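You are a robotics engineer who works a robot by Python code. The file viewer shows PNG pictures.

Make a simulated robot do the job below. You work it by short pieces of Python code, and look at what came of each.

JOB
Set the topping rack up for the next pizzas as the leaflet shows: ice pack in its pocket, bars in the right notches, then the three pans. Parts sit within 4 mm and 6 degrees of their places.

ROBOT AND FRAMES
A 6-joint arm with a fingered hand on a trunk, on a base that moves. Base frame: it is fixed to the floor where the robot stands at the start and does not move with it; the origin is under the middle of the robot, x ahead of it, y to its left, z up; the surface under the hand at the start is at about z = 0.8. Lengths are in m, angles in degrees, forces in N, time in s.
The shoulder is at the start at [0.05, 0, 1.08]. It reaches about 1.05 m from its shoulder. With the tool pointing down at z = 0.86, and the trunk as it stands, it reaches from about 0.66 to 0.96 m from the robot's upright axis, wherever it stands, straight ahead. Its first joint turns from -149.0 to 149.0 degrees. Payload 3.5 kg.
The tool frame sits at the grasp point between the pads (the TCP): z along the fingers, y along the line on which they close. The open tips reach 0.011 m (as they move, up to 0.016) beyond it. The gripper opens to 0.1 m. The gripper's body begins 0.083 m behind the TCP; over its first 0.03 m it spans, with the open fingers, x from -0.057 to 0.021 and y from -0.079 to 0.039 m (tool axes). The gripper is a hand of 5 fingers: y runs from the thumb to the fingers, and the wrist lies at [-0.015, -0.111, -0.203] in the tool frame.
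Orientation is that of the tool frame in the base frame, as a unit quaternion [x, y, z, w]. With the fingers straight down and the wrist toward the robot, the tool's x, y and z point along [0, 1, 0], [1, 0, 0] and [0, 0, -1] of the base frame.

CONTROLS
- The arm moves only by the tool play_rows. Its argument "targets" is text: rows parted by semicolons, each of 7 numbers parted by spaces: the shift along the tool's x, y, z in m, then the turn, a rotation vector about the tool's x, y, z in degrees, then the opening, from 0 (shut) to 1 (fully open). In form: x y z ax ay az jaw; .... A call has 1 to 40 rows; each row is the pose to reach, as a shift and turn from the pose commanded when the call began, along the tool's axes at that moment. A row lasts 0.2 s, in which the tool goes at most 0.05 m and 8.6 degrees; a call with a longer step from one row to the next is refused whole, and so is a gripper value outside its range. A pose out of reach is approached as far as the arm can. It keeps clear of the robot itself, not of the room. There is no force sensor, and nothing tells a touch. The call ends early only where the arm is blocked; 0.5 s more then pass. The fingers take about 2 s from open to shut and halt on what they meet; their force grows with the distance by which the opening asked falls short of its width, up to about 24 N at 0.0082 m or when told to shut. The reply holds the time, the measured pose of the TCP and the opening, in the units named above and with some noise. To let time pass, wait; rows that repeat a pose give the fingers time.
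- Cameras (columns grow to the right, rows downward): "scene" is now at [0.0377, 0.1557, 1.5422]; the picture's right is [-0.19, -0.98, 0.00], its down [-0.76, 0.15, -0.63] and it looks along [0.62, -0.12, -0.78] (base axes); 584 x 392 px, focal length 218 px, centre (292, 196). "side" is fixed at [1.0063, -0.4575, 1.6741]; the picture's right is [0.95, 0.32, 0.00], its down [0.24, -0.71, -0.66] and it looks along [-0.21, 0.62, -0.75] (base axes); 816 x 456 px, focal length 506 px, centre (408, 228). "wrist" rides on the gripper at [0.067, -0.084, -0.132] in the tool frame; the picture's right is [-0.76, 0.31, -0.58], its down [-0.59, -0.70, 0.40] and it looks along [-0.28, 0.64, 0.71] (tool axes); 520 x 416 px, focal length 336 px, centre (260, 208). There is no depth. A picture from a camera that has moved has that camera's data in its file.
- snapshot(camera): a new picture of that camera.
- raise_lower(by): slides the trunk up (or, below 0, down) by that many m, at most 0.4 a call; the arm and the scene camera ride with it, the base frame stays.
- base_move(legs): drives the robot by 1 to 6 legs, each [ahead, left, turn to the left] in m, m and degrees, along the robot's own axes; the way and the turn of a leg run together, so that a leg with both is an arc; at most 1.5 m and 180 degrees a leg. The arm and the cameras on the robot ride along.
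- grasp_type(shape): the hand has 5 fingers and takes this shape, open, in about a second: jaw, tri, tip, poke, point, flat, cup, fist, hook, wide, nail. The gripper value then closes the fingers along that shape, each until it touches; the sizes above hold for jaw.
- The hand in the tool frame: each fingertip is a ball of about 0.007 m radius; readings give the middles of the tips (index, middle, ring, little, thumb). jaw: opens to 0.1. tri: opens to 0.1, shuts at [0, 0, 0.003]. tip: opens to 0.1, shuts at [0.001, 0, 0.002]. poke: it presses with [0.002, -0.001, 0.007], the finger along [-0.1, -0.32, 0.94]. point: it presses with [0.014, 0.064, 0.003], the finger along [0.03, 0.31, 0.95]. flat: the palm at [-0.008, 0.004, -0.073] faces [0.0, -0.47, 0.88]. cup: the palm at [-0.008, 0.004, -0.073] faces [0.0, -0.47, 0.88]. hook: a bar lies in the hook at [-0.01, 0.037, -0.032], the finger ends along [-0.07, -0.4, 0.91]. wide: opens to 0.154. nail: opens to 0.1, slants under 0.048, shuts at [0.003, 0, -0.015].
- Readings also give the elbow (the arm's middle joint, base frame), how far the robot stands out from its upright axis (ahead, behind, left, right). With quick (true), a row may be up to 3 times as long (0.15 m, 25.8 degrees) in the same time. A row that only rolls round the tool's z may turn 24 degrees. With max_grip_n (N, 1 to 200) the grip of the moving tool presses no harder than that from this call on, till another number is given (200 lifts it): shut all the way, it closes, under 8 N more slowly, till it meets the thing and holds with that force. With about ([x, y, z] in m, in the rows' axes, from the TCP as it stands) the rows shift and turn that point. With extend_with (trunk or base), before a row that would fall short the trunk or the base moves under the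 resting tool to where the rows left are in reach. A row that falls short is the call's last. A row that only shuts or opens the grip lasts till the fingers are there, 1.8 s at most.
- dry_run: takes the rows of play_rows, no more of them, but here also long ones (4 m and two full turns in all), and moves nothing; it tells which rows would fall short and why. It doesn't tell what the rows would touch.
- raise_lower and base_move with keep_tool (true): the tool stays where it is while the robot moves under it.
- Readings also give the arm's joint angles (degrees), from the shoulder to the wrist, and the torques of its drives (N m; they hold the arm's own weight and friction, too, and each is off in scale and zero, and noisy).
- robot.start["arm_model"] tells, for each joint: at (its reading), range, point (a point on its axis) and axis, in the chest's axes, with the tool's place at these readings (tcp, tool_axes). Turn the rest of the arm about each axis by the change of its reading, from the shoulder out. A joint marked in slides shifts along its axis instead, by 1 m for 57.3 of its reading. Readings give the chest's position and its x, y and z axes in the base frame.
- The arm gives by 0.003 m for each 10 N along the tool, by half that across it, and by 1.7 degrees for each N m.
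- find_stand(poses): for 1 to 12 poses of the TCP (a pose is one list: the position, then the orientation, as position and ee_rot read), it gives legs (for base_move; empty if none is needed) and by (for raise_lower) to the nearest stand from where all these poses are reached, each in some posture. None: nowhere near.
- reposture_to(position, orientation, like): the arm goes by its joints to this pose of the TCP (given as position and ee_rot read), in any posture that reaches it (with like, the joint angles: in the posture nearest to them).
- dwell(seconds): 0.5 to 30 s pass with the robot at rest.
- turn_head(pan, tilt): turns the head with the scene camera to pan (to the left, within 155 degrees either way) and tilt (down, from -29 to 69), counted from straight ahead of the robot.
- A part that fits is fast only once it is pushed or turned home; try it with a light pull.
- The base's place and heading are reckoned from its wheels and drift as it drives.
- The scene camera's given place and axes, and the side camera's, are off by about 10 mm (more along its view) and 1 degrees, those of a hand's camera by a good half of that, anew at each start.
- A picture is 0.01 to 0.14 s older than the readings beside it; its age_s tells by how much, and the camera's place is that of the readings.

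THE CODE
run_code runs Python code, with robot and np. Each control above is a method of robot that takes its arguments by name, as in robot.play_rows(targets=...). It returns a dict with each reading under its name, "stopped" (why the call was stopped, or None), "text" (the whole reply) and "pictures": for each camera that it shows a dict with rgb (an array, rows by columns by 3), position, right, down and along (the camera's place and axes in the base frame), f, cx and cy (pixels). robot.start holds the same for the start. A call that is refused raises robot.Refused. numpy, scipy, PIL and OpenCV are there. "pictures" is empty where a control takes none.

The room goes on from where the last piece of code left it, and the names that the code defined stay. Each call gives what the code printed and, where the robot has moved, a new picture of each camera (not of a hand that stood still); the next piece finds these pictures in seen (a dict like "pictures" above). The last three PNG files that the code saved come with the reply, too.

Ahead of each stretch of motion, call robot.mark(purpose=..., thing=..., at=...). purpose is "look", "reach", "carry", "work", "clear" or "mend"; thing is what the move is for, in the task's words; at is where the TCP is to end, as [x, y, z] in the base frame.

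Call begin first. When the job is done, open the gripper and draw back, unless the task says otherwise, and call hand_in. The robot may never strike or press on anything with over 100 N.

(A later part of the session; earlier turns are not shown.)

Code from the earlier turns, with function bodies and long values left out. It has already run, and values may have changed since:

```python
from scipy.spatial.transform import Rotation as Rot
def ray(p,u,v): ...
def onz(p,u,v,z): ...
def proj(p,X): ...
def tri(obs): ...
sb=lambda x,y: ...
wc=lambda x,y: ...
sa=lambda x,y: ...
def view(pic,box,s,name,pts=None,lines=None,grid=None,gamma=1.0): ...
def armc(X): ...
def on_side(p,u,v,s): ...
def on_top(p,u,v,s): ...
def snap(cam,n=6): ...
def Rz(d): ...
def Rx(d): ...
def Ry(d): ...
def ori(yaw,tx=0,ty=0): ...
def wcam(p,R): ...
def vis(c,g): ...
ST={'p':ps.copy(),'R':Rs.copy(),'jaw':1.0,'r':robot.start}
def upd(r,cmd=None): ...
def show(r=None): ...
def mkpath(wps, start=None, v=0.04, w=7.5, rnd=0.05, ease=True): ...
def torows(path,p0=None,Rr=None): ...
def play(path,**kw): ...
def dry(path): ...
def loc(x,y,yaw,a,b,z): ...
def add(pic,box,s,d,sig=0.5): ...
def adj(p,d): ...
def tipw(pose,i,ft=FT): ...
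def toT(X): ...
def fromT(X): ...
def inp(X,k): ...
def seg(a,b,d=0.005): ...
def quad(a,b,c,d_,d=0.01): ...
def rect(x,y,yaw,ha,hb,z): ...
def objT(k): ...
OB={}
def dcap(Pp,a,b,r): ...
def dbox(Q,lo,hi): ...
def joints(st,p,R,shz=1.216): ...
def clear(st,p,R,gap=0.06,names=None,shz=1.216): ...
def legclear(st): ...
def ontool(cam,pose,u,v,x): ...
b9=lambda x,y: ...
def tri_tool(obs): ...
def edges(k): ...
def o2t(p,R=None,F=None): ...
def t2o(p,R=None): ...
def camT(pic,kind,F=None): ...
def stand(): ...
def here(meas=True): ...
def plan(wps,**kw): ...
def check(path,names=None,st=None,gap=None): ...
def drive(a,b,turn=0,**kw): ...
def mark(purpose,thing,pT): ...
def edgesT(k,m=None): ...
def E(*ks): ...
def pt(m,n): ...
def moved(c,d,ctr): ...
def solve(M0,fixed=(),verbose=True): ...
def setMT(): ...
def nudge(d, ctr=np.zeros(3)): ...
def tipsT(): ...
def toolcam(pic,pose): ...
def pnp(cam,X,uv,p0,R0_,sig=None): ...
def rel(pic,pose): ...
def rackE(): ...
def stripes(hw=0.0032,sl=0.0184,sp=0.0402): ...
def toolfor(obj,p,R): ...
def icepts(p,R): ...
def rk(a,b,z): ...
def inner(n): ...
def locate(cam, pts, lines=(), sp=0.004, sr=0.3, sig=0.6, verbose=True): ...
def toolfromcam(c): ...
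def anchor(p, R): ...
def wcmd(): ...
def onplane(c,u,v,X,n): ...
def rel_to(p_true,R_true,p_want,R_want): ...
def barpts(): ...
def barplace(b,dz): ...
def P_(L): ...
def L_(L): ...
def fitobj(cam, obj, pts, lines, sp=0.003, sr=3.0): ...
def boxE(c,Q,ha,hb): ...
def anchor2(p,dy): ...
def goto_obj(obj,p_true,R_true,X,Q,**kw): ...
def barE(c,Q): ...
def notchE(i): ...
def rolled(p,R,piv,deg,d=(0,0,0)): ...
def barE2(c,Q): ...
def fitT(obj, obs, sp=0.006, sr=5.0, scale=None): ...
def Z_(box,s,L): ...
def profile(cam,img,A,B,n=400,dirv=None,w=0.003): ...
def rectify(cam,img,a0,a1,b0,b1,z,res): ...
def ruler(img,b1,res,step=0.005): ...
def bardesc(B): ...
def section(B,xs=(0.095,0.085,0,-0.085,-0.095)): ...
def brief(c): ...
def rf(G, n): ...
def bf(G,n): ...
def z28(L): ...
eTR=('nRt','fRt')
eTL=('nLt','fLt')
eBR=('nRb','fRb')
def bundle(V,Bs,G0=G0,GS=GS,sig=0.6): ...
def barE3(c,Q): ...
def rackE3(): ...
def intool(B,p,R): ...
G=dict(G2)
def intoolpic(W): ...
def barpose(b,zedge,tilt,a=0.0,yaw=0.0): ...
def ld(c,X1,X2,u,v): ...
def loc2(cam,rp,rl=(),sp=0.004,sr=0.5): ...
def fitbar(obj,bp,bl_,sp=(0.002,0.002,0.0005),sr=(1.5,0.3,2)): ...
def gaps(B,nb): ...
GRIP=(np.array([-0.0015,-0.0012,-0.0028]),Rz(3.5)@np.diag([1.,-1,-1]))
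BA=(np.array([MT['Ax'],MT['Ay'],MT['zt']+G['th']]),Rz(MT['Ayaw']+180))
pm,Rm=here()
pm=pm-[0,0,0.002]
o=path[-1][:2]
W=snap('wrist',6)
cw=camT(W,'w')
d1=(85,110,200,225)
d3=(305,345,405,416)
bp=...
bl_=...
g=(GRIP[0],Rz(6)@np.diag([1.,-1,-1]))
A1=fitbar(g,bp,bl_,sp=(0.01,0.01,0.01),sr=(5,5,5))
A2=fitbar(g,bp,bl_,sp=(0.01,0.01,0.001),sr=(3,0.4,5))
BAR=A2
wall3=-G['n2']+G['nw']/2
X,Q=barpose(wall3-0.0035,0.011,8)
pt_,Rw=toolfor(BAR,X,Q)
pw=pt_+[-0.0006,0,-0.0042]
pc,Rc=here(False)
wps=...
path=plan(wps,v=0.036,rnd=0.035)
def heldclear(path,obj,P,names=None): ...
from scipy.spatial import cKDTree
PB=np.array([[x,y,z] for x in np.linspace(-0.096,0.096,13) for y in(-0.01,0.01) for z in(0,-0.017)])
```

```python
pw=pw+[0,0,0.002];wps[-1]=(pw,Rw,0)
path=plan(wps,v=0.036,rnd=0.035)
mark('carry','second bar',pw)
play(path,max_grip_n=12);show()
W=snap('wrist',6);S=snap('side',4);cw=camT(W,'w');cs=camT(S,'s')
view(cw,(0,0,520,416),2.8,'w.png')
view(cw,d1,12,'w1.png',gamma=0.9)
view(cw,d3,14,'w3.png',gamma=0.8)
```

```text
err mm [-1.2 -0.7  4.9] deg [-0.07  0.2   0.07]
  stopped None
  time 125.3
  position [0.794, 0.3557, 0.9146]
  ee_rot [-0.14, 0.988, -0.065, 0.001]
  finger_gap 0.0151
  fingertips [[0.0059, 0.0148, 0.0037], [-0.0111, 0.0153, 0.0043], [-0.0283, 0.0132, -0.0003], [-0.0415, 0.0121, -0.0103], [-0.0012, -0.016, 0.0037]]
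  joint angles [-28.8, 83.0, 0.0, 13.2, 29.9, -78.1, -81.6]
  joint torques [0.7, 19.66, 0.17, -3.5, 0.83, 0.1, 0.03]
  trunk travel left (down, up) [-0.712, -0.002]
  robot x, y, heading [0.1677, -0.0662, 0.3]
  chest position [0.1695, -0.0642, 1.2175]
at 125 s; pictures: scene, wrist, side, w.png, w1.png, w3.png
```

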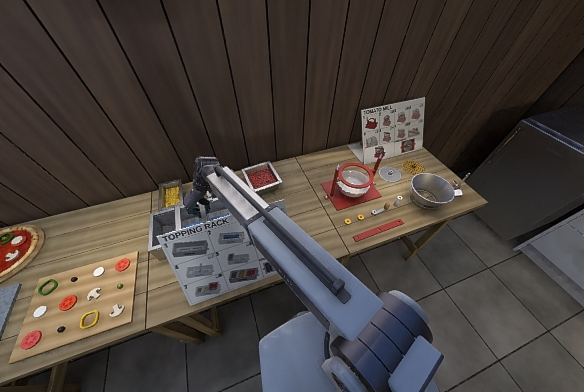

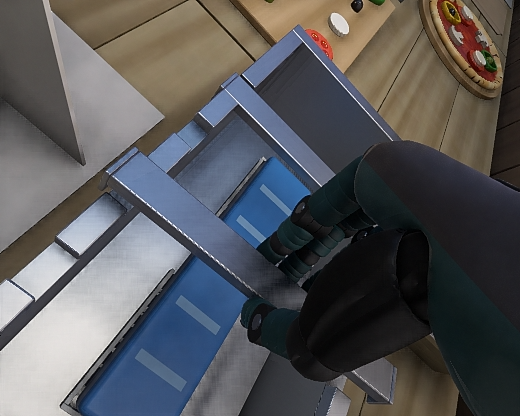

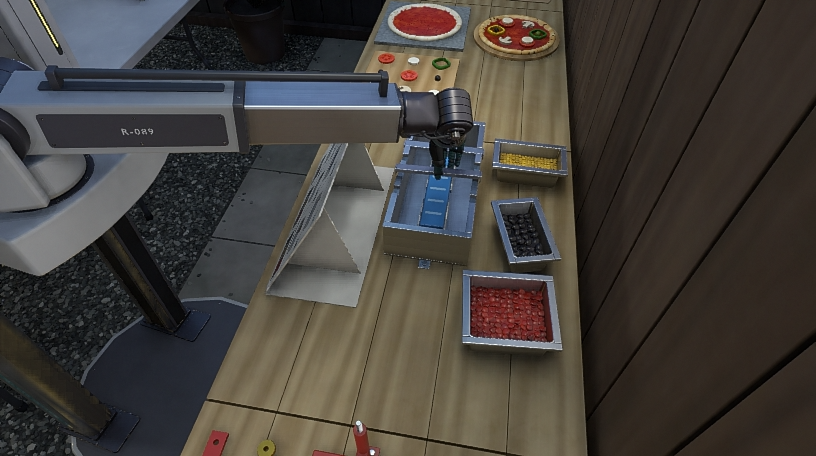

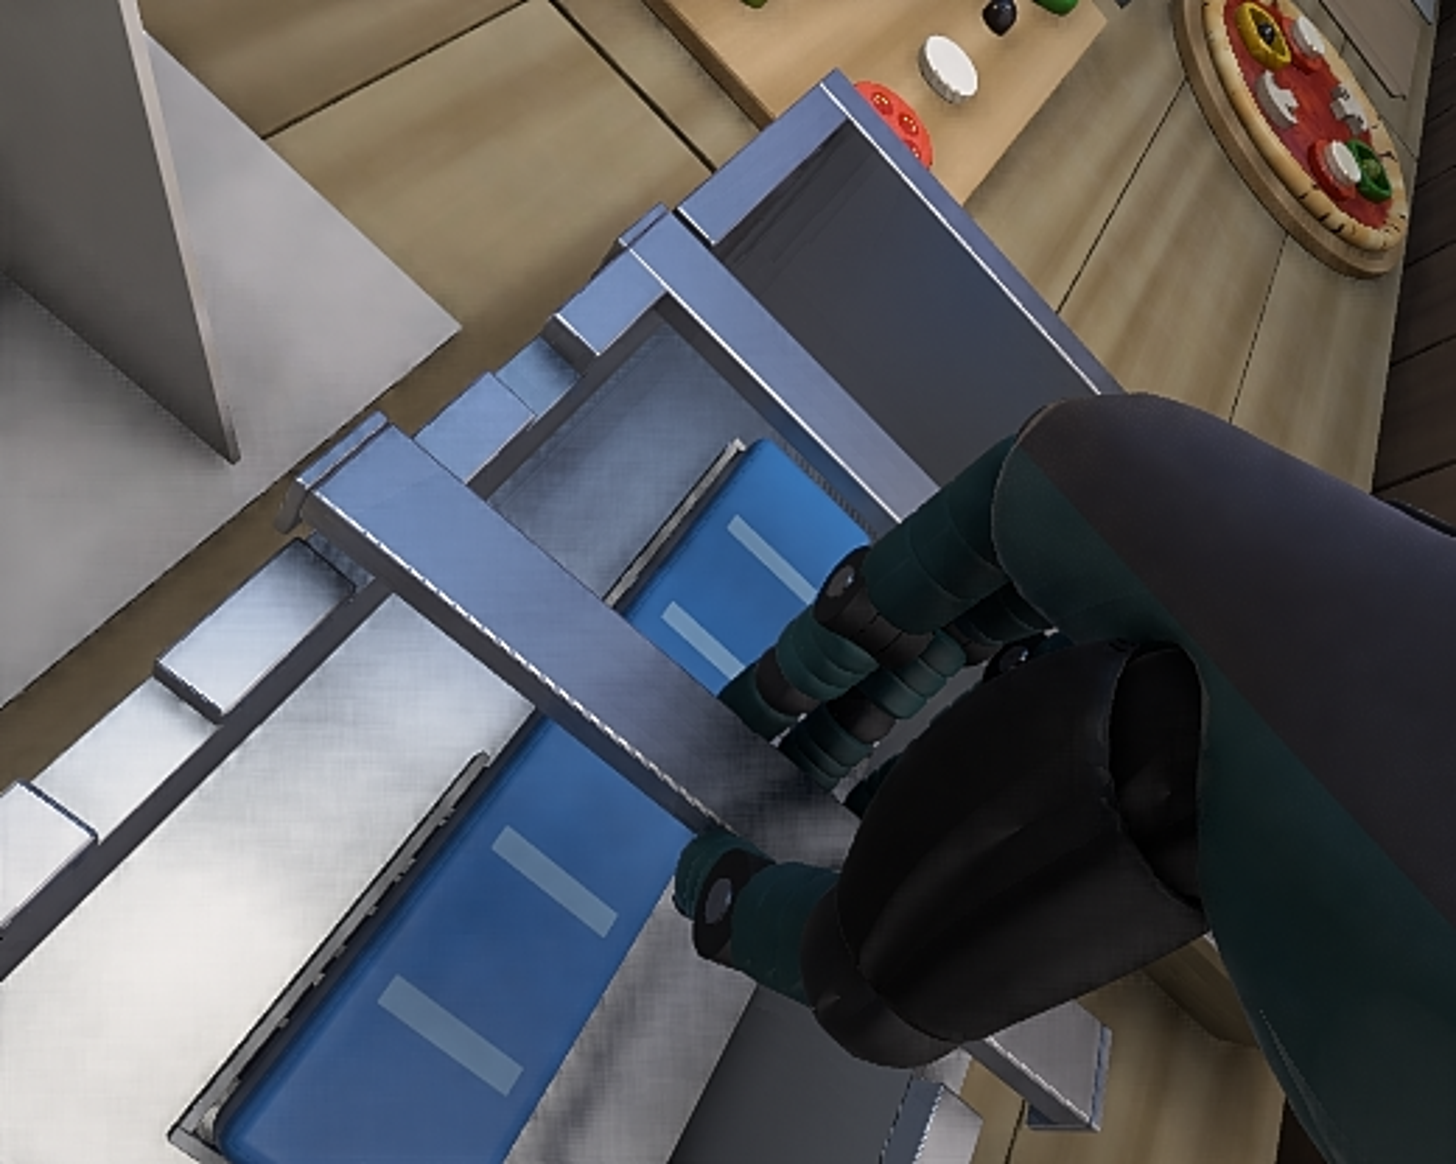

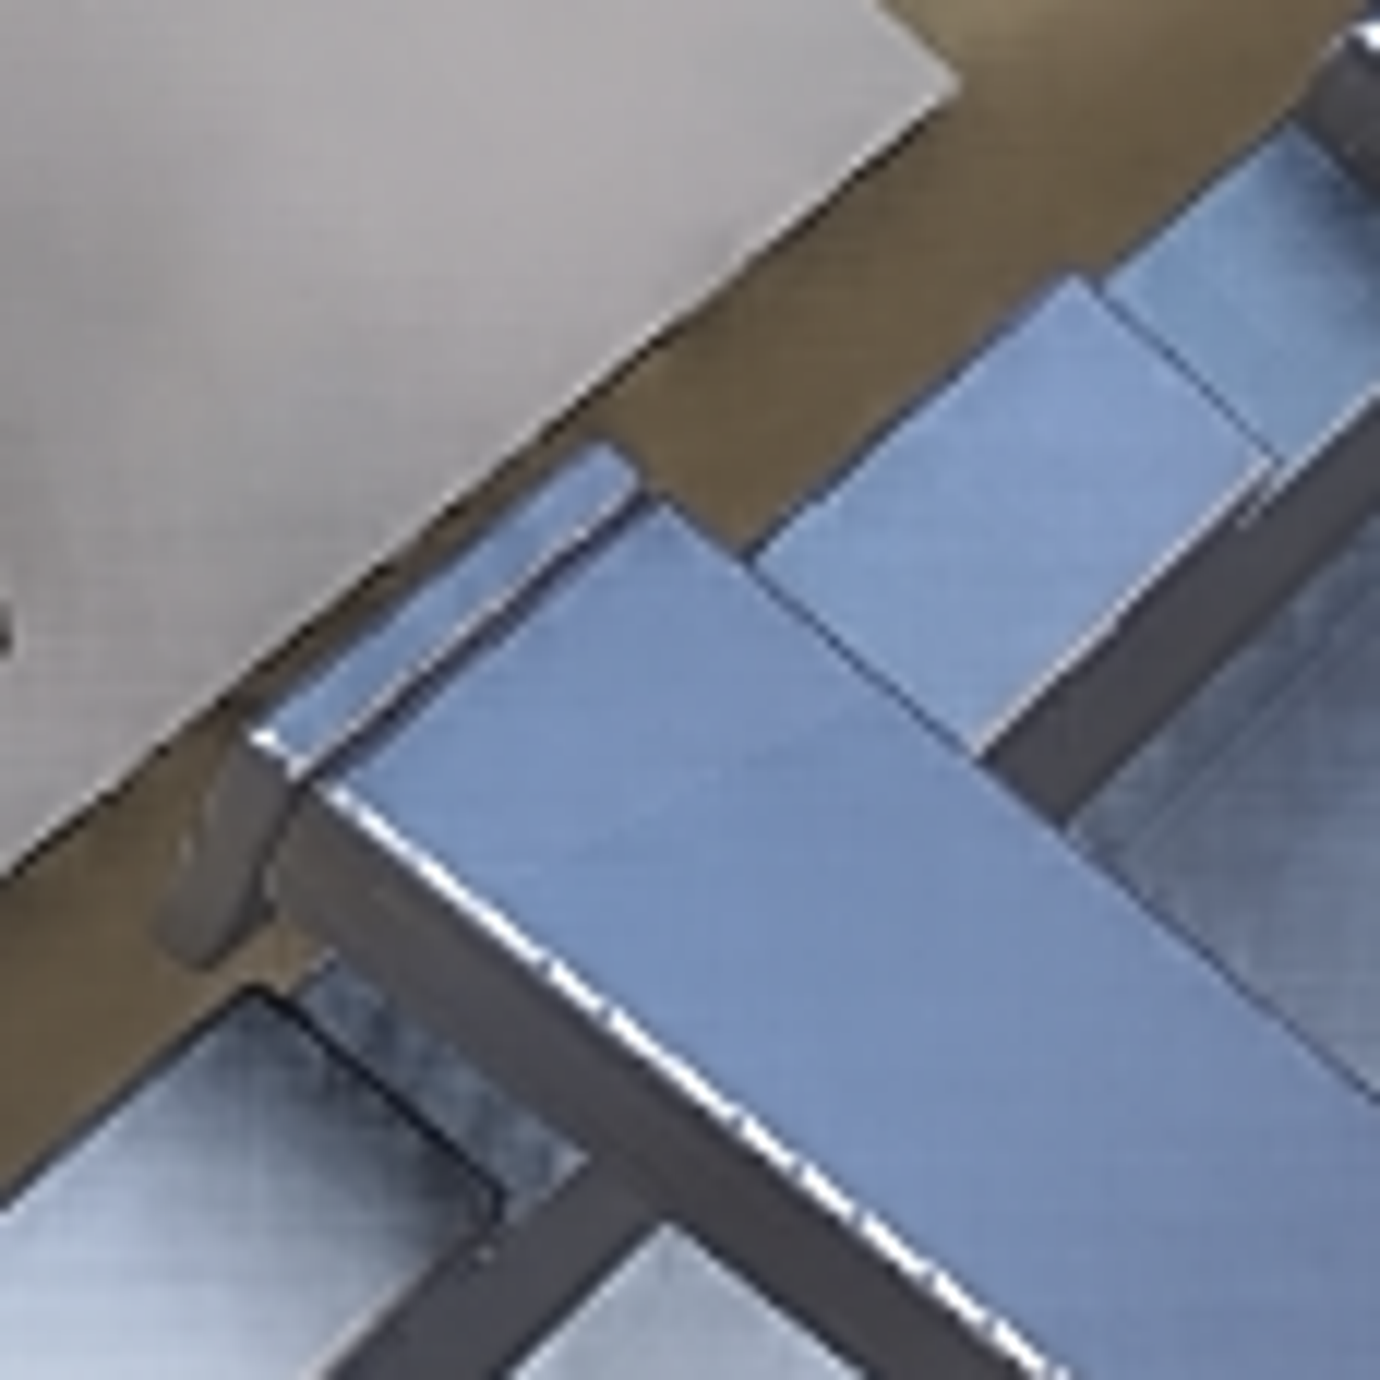

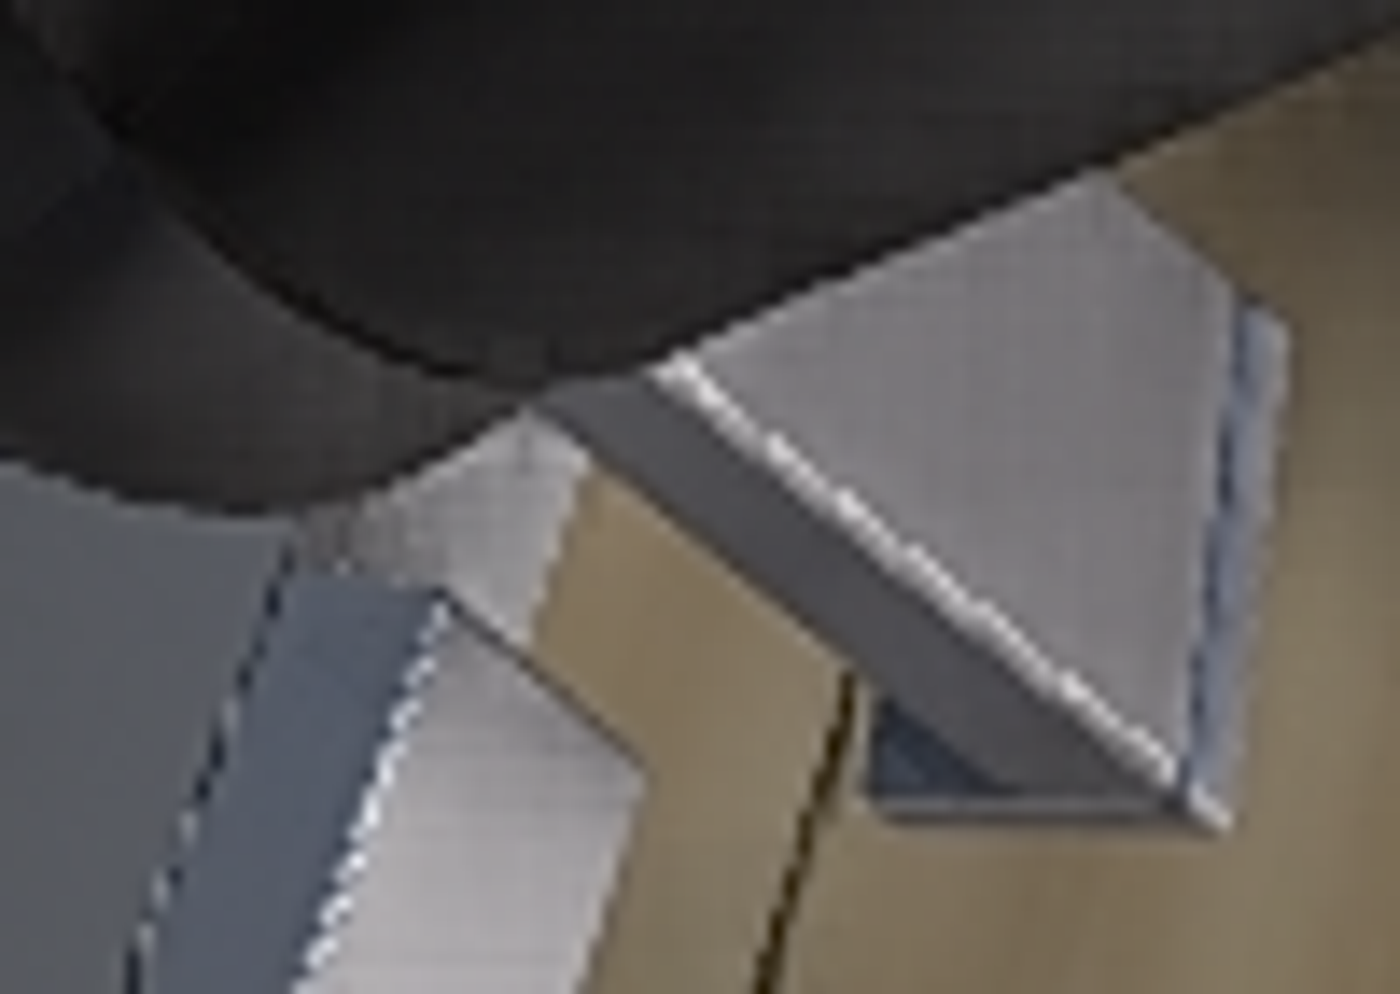

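```python
rp=z28([('CoNL',836,68),('CiNL',850,118),('n0o',676,207),('n0i',716,245),('n2o',553,314),('n2i',599,355),('n6o',155,660),('n6i',222,714),('n7o',22,779),('n7i',99,837)])+Z_(d1,12,[('n3o',1072,265),('n3i',1282,458),('n5o',252,980),('n5i',510,1200)])+Z_(d3,14,[('f5i',445,592),('f5o',645,765),('f5ib',285,565)])
rl=z28([('CoNL','CoFL',1122,390),('CiNL','CiFL',1100,394)])
c40,p40,R40=loc2(cw,rp,rl)
bp=Z_(d1,12,[('nRt',240,735),('nLt',600,432),('nRf',150,938)])+Z_(d3,14,[('fRt',1235,838),('fLt',1290,325),('fRf',890,828)])
bl_=Z_(d1,12,[(*eTR,1055,1375),(*eTL,1378,1100),(*eTL,665,498),(*eBR,868,1378),(*eBR,280,915)])+Z_(d3,14,[(*eTR,662,368),(*eTL,1100,170),(*eBR,535,408),(*eBR,990,785)])
BAR2=fitbar(BAR,bp,bl_,sr=(1.5,0.5,2))
gaps((p40+R40@BAR2[0],R40@BAR2[1]),-G['n2'])
BAR3=fitbar(BAR,bp,bl_,sp=(0.01,)*3,sr=(5,5,5))
gaps((p40+R40@BAR3[0],R40@BAR3[1]),-G['n2'])
```

```text
shift mm [ 2.3  1.2 -1.6] turn [-0.02 -0.01  0.33] rms 0.38 sd [0.5 0.3 0.4]
[ 0.3 -0.1 -0.5 -0.5  0.5 -0.1 -0.5  0.   0.4 -0.1 -0.3  0.5  0.2  0.2  0.8  0.3 -0.8 -0.2 -0.4 -0.4  0.1  0.4 -0.3  0.4  0.5 -0.1  0.2 -0.3 -0.4 -0.2  0.2
  0.1  0.4 -0.   0.4 -0.6]
tool [ 0.     -0.0266  0.9129] cmd [-0.0004 -0.0267  0.9097] [0.18 0.2  0.38]
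bar moved [-1.1 -0.5 -0.2] [-0.05 -0.7  -1.4 ] [ 0.4 -0.5 -0.   0.4 -0.4  0.1 -0.2 -0.5 -0.   0.6  0.2 -0.1 -0.8  0.2  0.4 -0.3  0.3  0.  -0.2 -0.2  0.4]
near BL gap 6.5 z 11.8 | BR gap -3.0 z 14.5
far BL gap 1.0 z 12.7 | BR gap 2.5 z 15.5
a offset 1.0
yaw 1.85 pitch -0.31 roll 7.68
bar moved [-1.  -0.4  0.1] [-0.19 -0.94 -1.27] [ 0.3 -0.5 -0.1  0.4 -0.3 -0.  -0.2 -0.5  0.1  0.7  0.3 -0.1 -0.8  0.1  0.3 -0.3  0.3  0.  -0.1 -0.2  0.4]
near BL gap 6.2 z 11.2 | BR gap -2.7 z 13.9
far BL gap 1.0 z 12.9 | BR gap 2.5 z 15.5
a offset 0.9
yaw 1.75 pitch -0.56 roll 7.52
at 125 s; pictures: none, as the robot has not moved
```

```python
BAR=((BAR2[0]+BAR3[0])/2,Rot.concatenate([Rot.from_matrix(BAR2[1]),Rot.from_matrix(BAR3[1])]).mean().as_matrix())
X,Q=barpose(wall3-0.0031,-0.0008,7.5,yaw=-0.25)
pw,Rw=goto_obj(BAR,p40,R40,X,Q);pc,Rc=here(False)
path=plan([(pw+[0,0,0.009],Rw,0),(pw,Rw,0)],v=0.005,w=2,rnd=0.001)
check(path,gap=0.02);mark('carry','second bar',pw)
play(path,max_grip_n=12);show()
W=snap('wrist',6);S=snap('side',4);cw=camT(W,'w');cs=camT(S,'s')
view(cw,(0,0,520,416),2.8,'w.png')
view(cw,d1,12,'w1.png',gamma=0.9)
view(cw,d3,14,'w3.png',gamma=0.8)
```

```text
rows 5 L 0.712 0.713 j6 76 77 j7 -81 -80 {'leaf': (34, 'slide', 4), 'rack': (34, 'fing', 3), 'ice': (54, 'fing', 4)}
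err mm [-1.6 -1.1  5. ] deg [0.06 0.34 0.12]
  stopped None
  time 126.6
  position [0.7925, 0.3557, 0.9017]
  ee_rot [-0.123, 0.99, -0.063, -0.005]
  finger_gap 0.0143
  fingertips [[0.0059, 0.0148, 0.0037], [-0.0111, 0.0153, 0.0043], [-0.0271, 0.0123, 0.0012], [-0.0415, 0.0121, -0.0103], [-0.0012, -0.016, 0.0037]]
  joint angles [-28.8, 81.9, 0.0, 13.1, 30.0, -76.6, -80.2]
  joint torques [0.97, 19.08, 0.46, -3.41, 0.77, 0.12, 0.09]
  trunk travel left (down, up) [-0.712, -0.002]
  robot x, y, heading [0.1677, -0.0662, 0.3]
  chest position [0.1695, -0.0642, 1.2175]
at 127 s; pictures: scene, wrist, side, w.png, w1.png, w3.png
```

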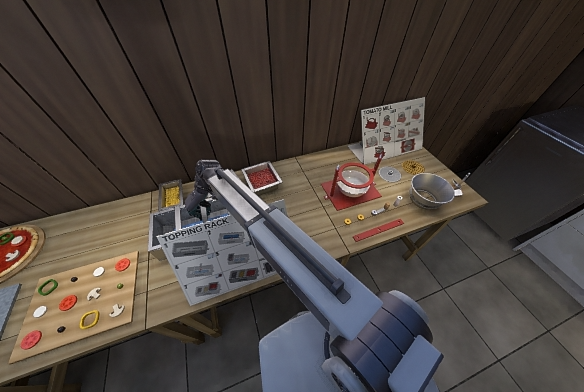

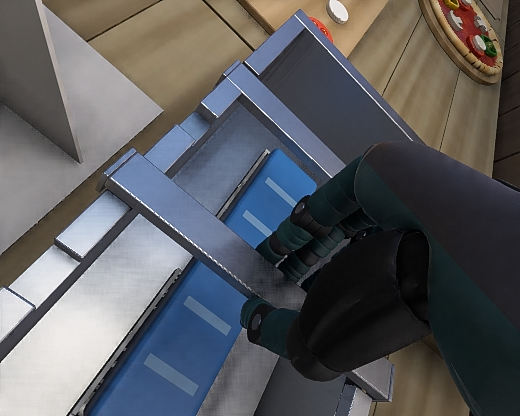

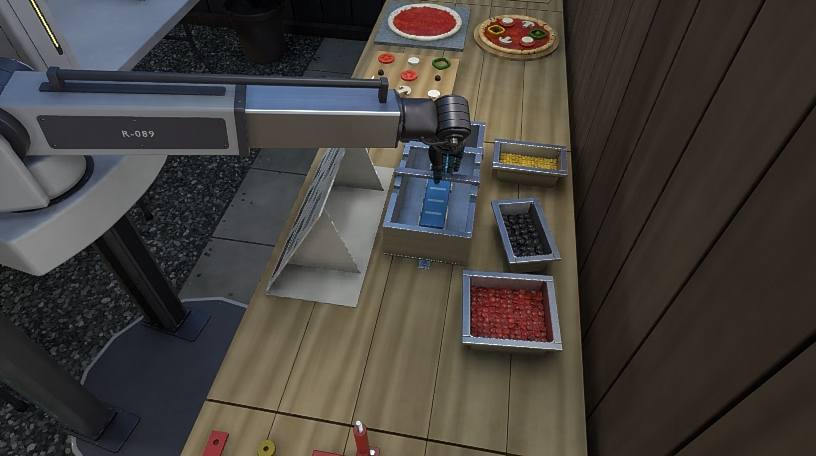

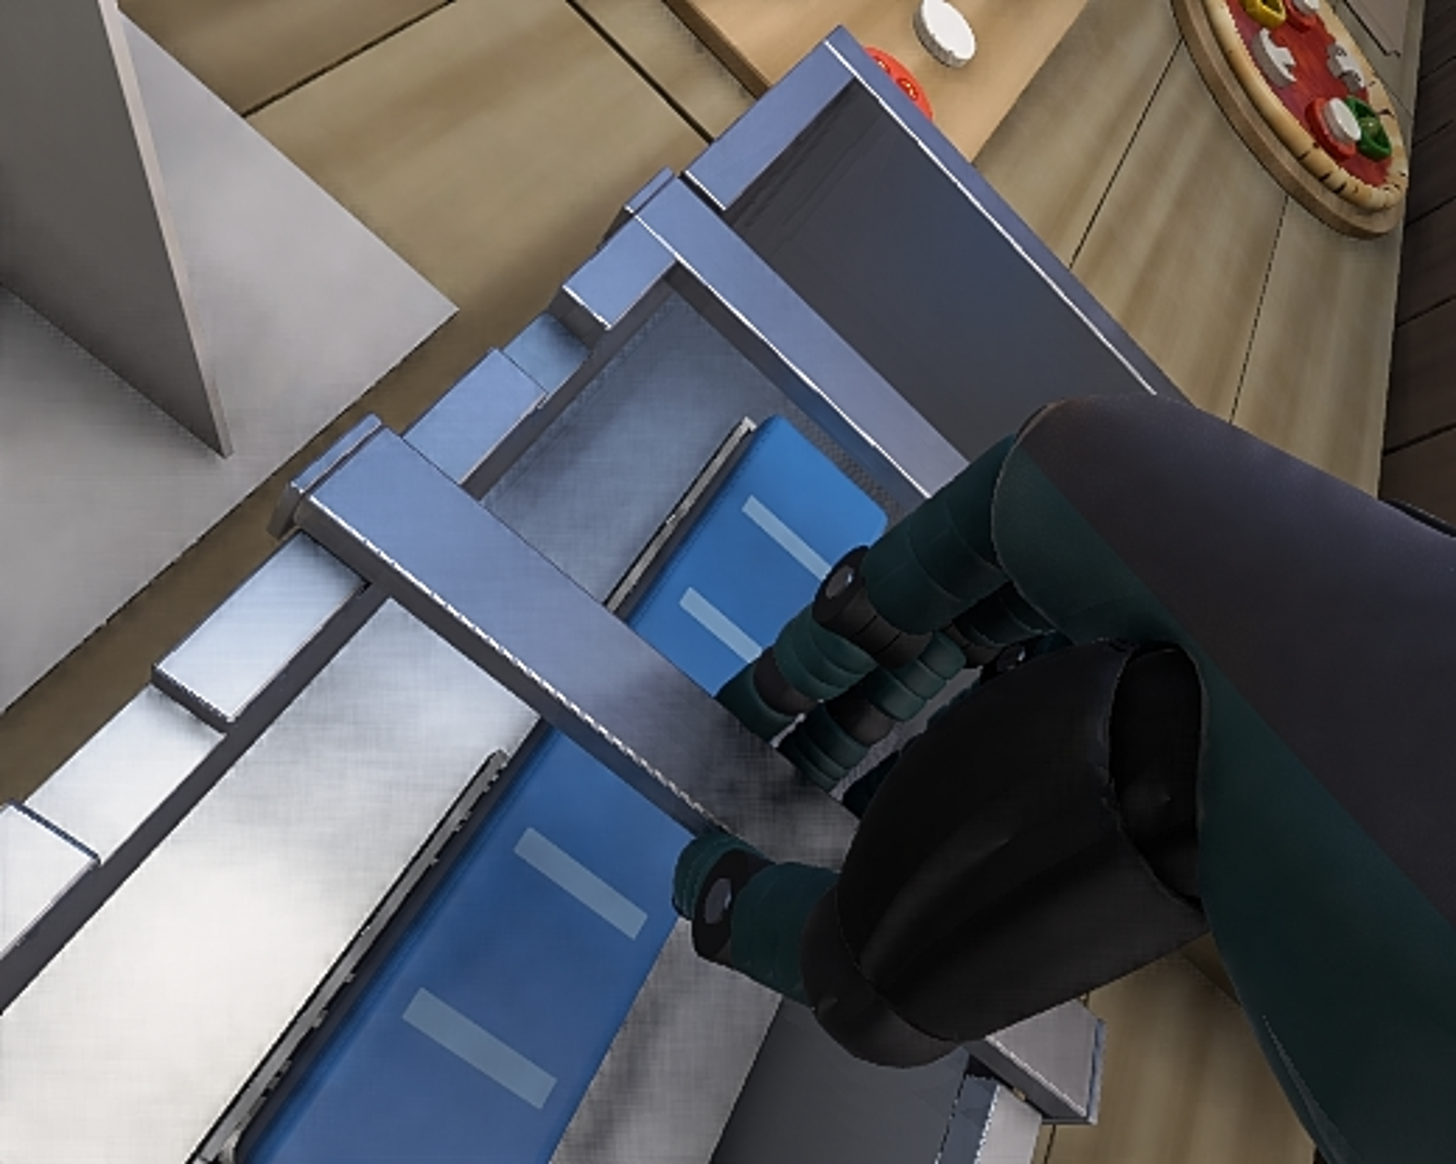

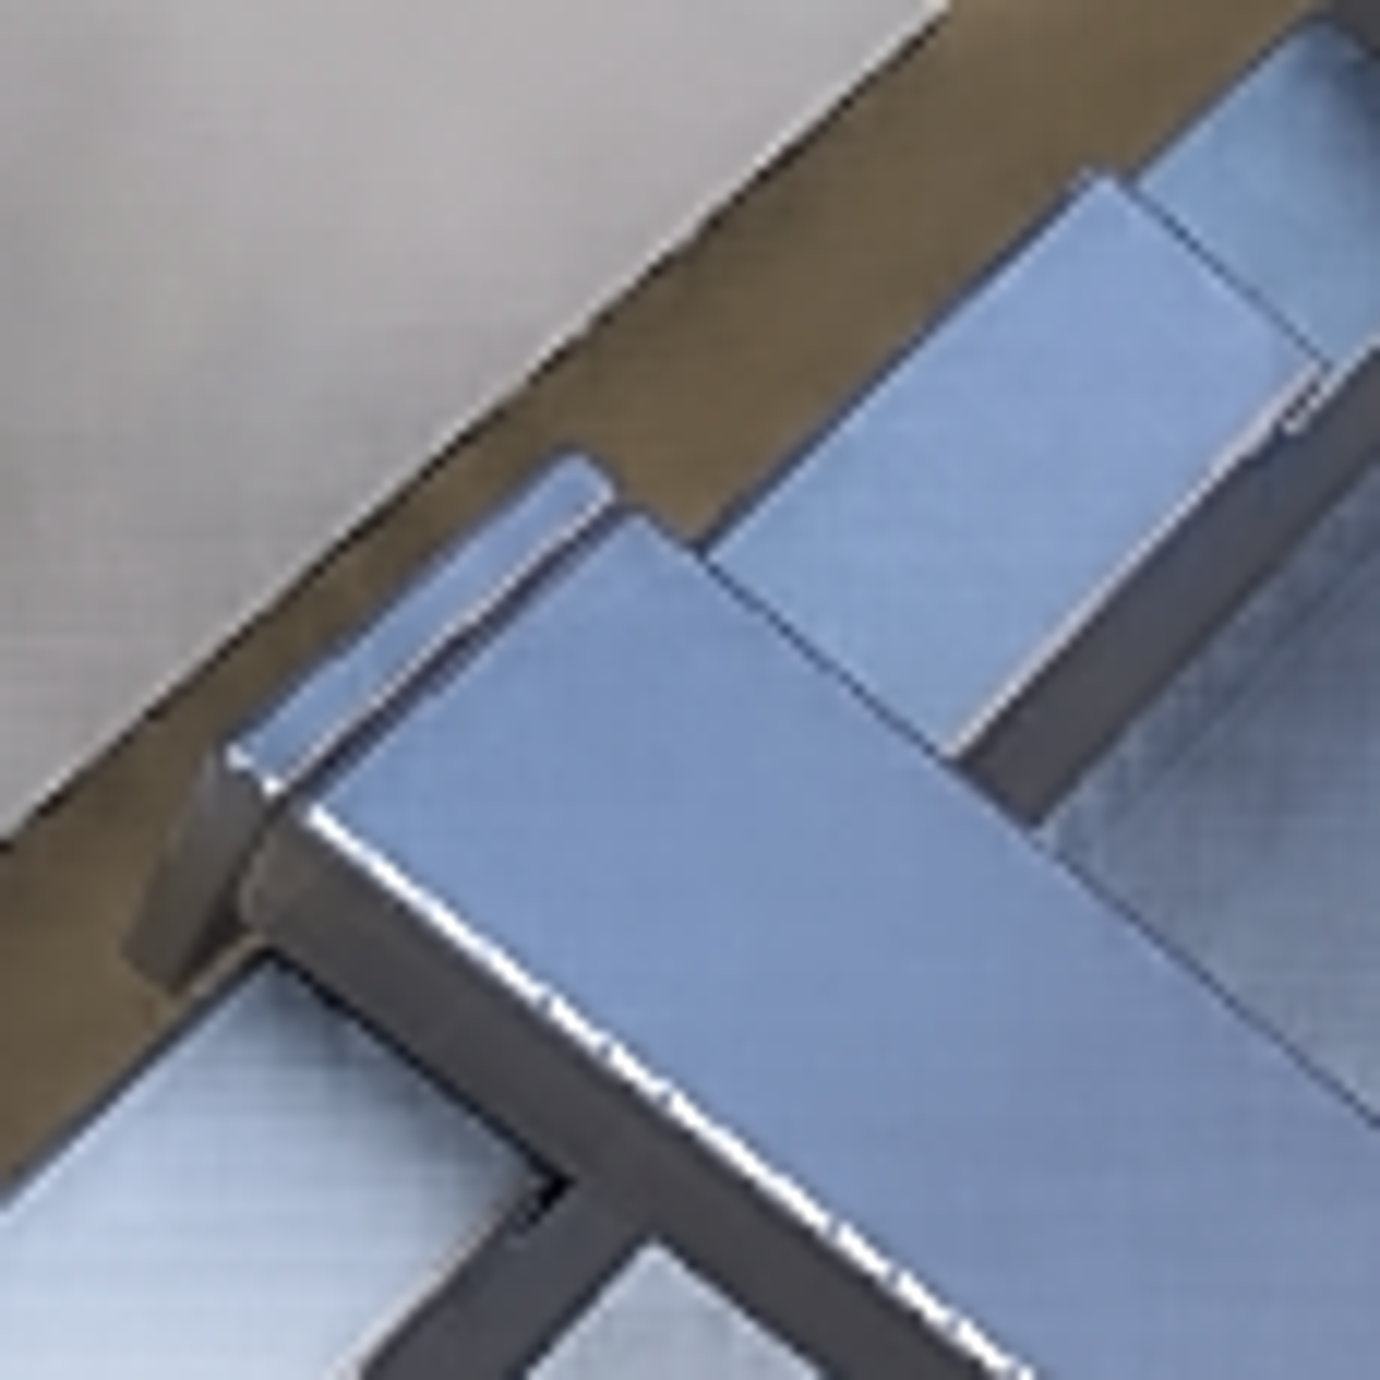

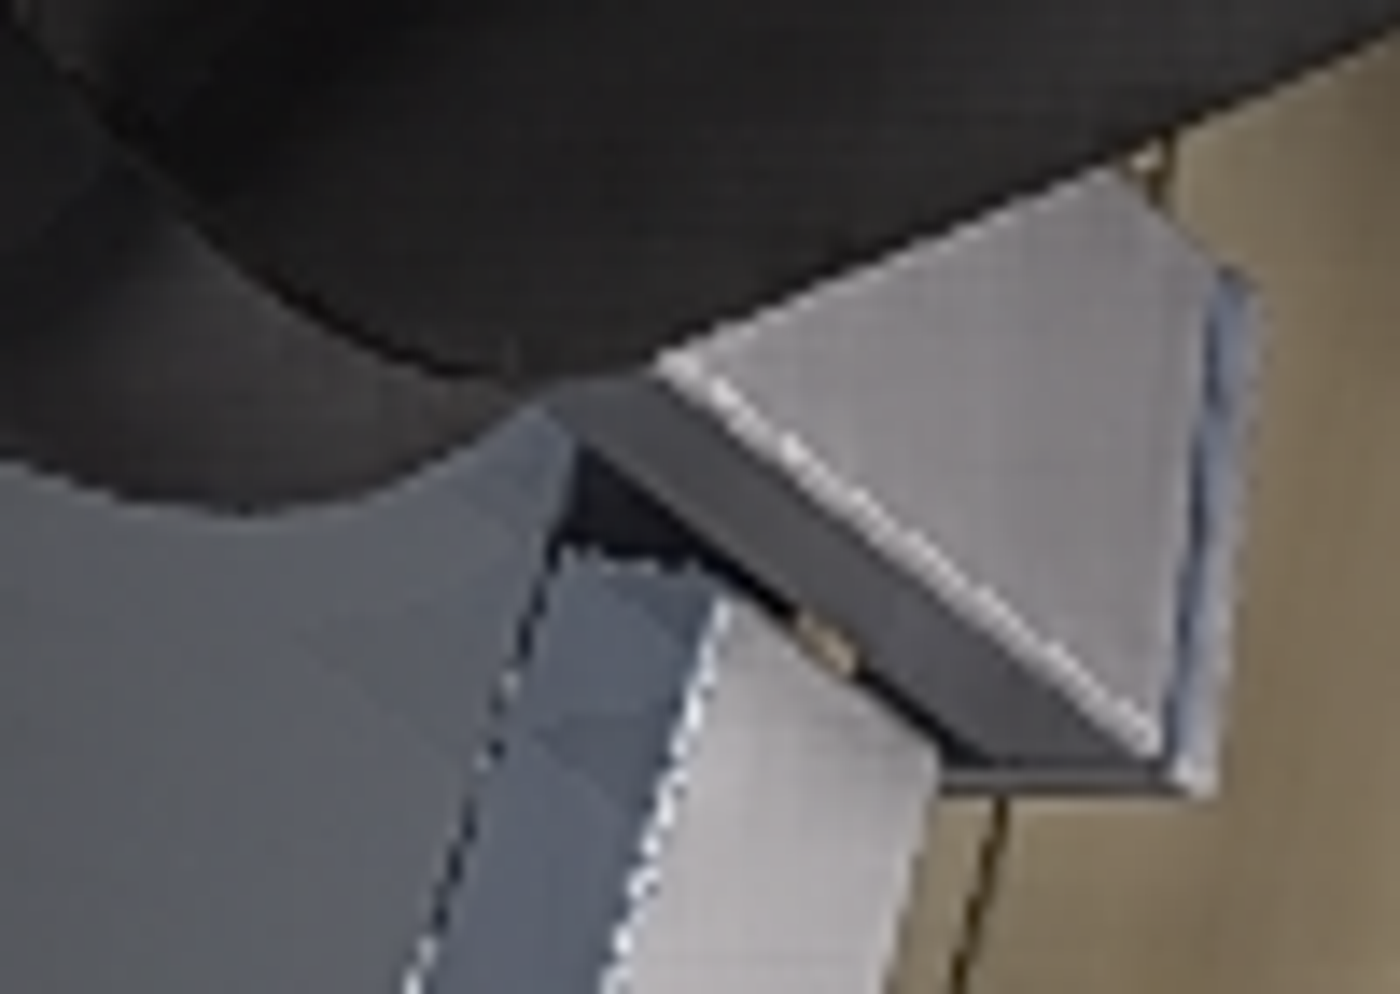

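```python
rp=z28([('CoNL',840,24),('CiNL',856,77),('n0o',683,171),('n0i',726,210),('n2o',562,285),('n2i',610,329),('n6o',154,665),('n6i',230,723),('n7o',13,801),('n7i',101,860)])+Z_(d1,12,[('n3o',1100,162),('n3i',1330,362)])+Z_(d3,14,[('f5i',728,585),('f5o',945,748),('f5ib',562,548)])
rl=z28([('CoNL','CoFL',1190,402),('CiNL','CiFL',1155,394)])+Z_(d1,12,[('CoNL','CoNR',698,545),('CiNL','CiNR',955,760),('CoNL','CoNR',265,948)])
c41,p41,R41=loc2(cw,rp,rl)
bp=Z_(d1,12,[('nRt',215,752),('nLt',575,448),('nRf',120,958)])+Z_(d3,14,[('fRt',1215,800),('fLt',1265,290)])
bl_=Z_(d1,12,[(*eTR,1022,1375),(*eTL,1378,1123),(*eTL,640,512),(*eBR,828,1378),(*eBR,655,1240)])+Z_(d3,14,[(*eTR,665,365),(*eTL,1108,168),(*eBR,540,405),(*eBR,990,760)])
BAR2=fitbar(BAR,bp,bl_,sr=(1.5,0.5,2))
gaps((p41+R41@BAR2[0],R41@BAR2[1]),-G['n2'])
BAR3=fitbar(BAR,bp,bl_,sp=(0.01,)*3,sr=(5,5,5))
gaps((p41+R41@BAR3[0],R41@BAR3[1]),-G['n2'])
```

```text
shift mm [ 2.2 -1.  -2.1] turn [ 0.04 -0.01  0.25] rms 0.34 sd [0.4 0.3 0.4]
[ 0.2  0.1 -0.4 -0.8  0.5 -0.2 -0.5  0.1 -0.   0.  -0.   0.1  0.1  0.6  0.5 -0.1 -0.4 -0.3 -0.4 -0.3  0.4  0.4 -0.   0.3 -0.  -0.7  0.2  0.2 -0.   0.4  0.1
 -0.4  0.2 -0.3  0.3]
tool [-0.0009 -0.0266  0.8995] cmd [-0.0014 -0.0261  0.8967] [0.22 0.2  0.34]
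bar moved [0.2 0.  0.5] [ 0.2   0.33 -0.78] [ 0.4 -0.3 -0.3  0.1 -0.1 -0.1 -0.1 -0.3  0.2  0.8 -0.8  0.1  0.4 -0.1 -0.2  0.4 -0.   0.1  0.1]
near BL gap 4.5 z -1.1 | BR gap -1.0 z 1.6
far BL gap 3.1 z -2.4 | BR gap 0.4 z 0.4
a offset -0.2
yaw 0.45 pitch 0.41 roll 7.68
bar moved [0.2 0.2 0.7] [ 0.29  0.22 -0.7 ] [ 0.4 -0.3 -0.3  0.2 -0.  -0.1 -0.1 -0.4  0.1  0.8 -0.7  0.   0.3 -0.  -0.2  0.4 -0.1  0.   0.1]
near BL gap 4.3 z -1.6 | BR gap -0.8 z 1.2
far BL gap 3.1 z -2.4 | BR gap 0.4 z 0.3
a offset -0.2
yaw 0.39 pitch 0.29 roll 7.77
at 127 s; pictures: none, as the robot has not moved
```

```python
BAR=BAR2
w1=goto_obj(BAR,p41,R41,*barpose(wall3-0.0010,-0.0019,7.5,yaw=-0.2))
w2=goto_obj(BAR,p41,R41,*barpose(wall3-0.0012,-0.0052,4.5,yaw=-0.3))
path=[(*t2o(*w1),0),(*t2o(*w1),0)]+mkpath([(*t2o(*w2),0)],start=(*t2o(*w1),0),v=0.0015,w=1.5,ease=False)
check(path,gap=0.02);mark('carry','second bar',w2[0])
play(path,max_grip_n=12);show()
W=snap('wrist',6);cw=camT(W,'w')
view(cw,(0,0,520,416),2.8,'w.png')
view(cw,d1,12,'w1.png',gamma=0.9)
view(cw,d3,14,'w3.png',gamma=0.8)
```

```text
rows 5 L 0.709 0.712 j6 74 75 j7 -82 -80 {'leaf': (27, 'slide', 4), 'rack': (32, 'fing', 4), 'ice': (51, 'fing', 4)}
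err mm [-0.7 -1.5  5.6] deg [-0.24  0.08  0.19]
  stopped None
  time 127.9
  position [0.7932, 0.3575, 0.8984]
  ee_rot [-0.117, 0.992, -0.038, -0.001]
  finger_gap 0.0142
  fingertips [[0.0059, 0.0148, 0.0037], [-0.0103, 0.0142, 0.0041], [-0.0271, 0.0123, 0.0012], [-0.0415, 0.0121, -0.0103], [-0.0012, -0.016, 0.0037]]
  joint angles [-28.1, 81.2, 0.0, 12.9, 33.0, -75.0, -81.8]
  joint torques [0.65, 18.84, 0.41, -3.69, 0.88, 0.1, 0.01]
  trunk travel left (down, up) [-0.712, -0.002]
  robot x, y, heading [0.1677, -0.0662, 0.3]
  chest position [0.1695, -0.0642, 1.2175]
at 128 s; pictures: scene, wrist, side, w.png, w1.png, w3.png
```

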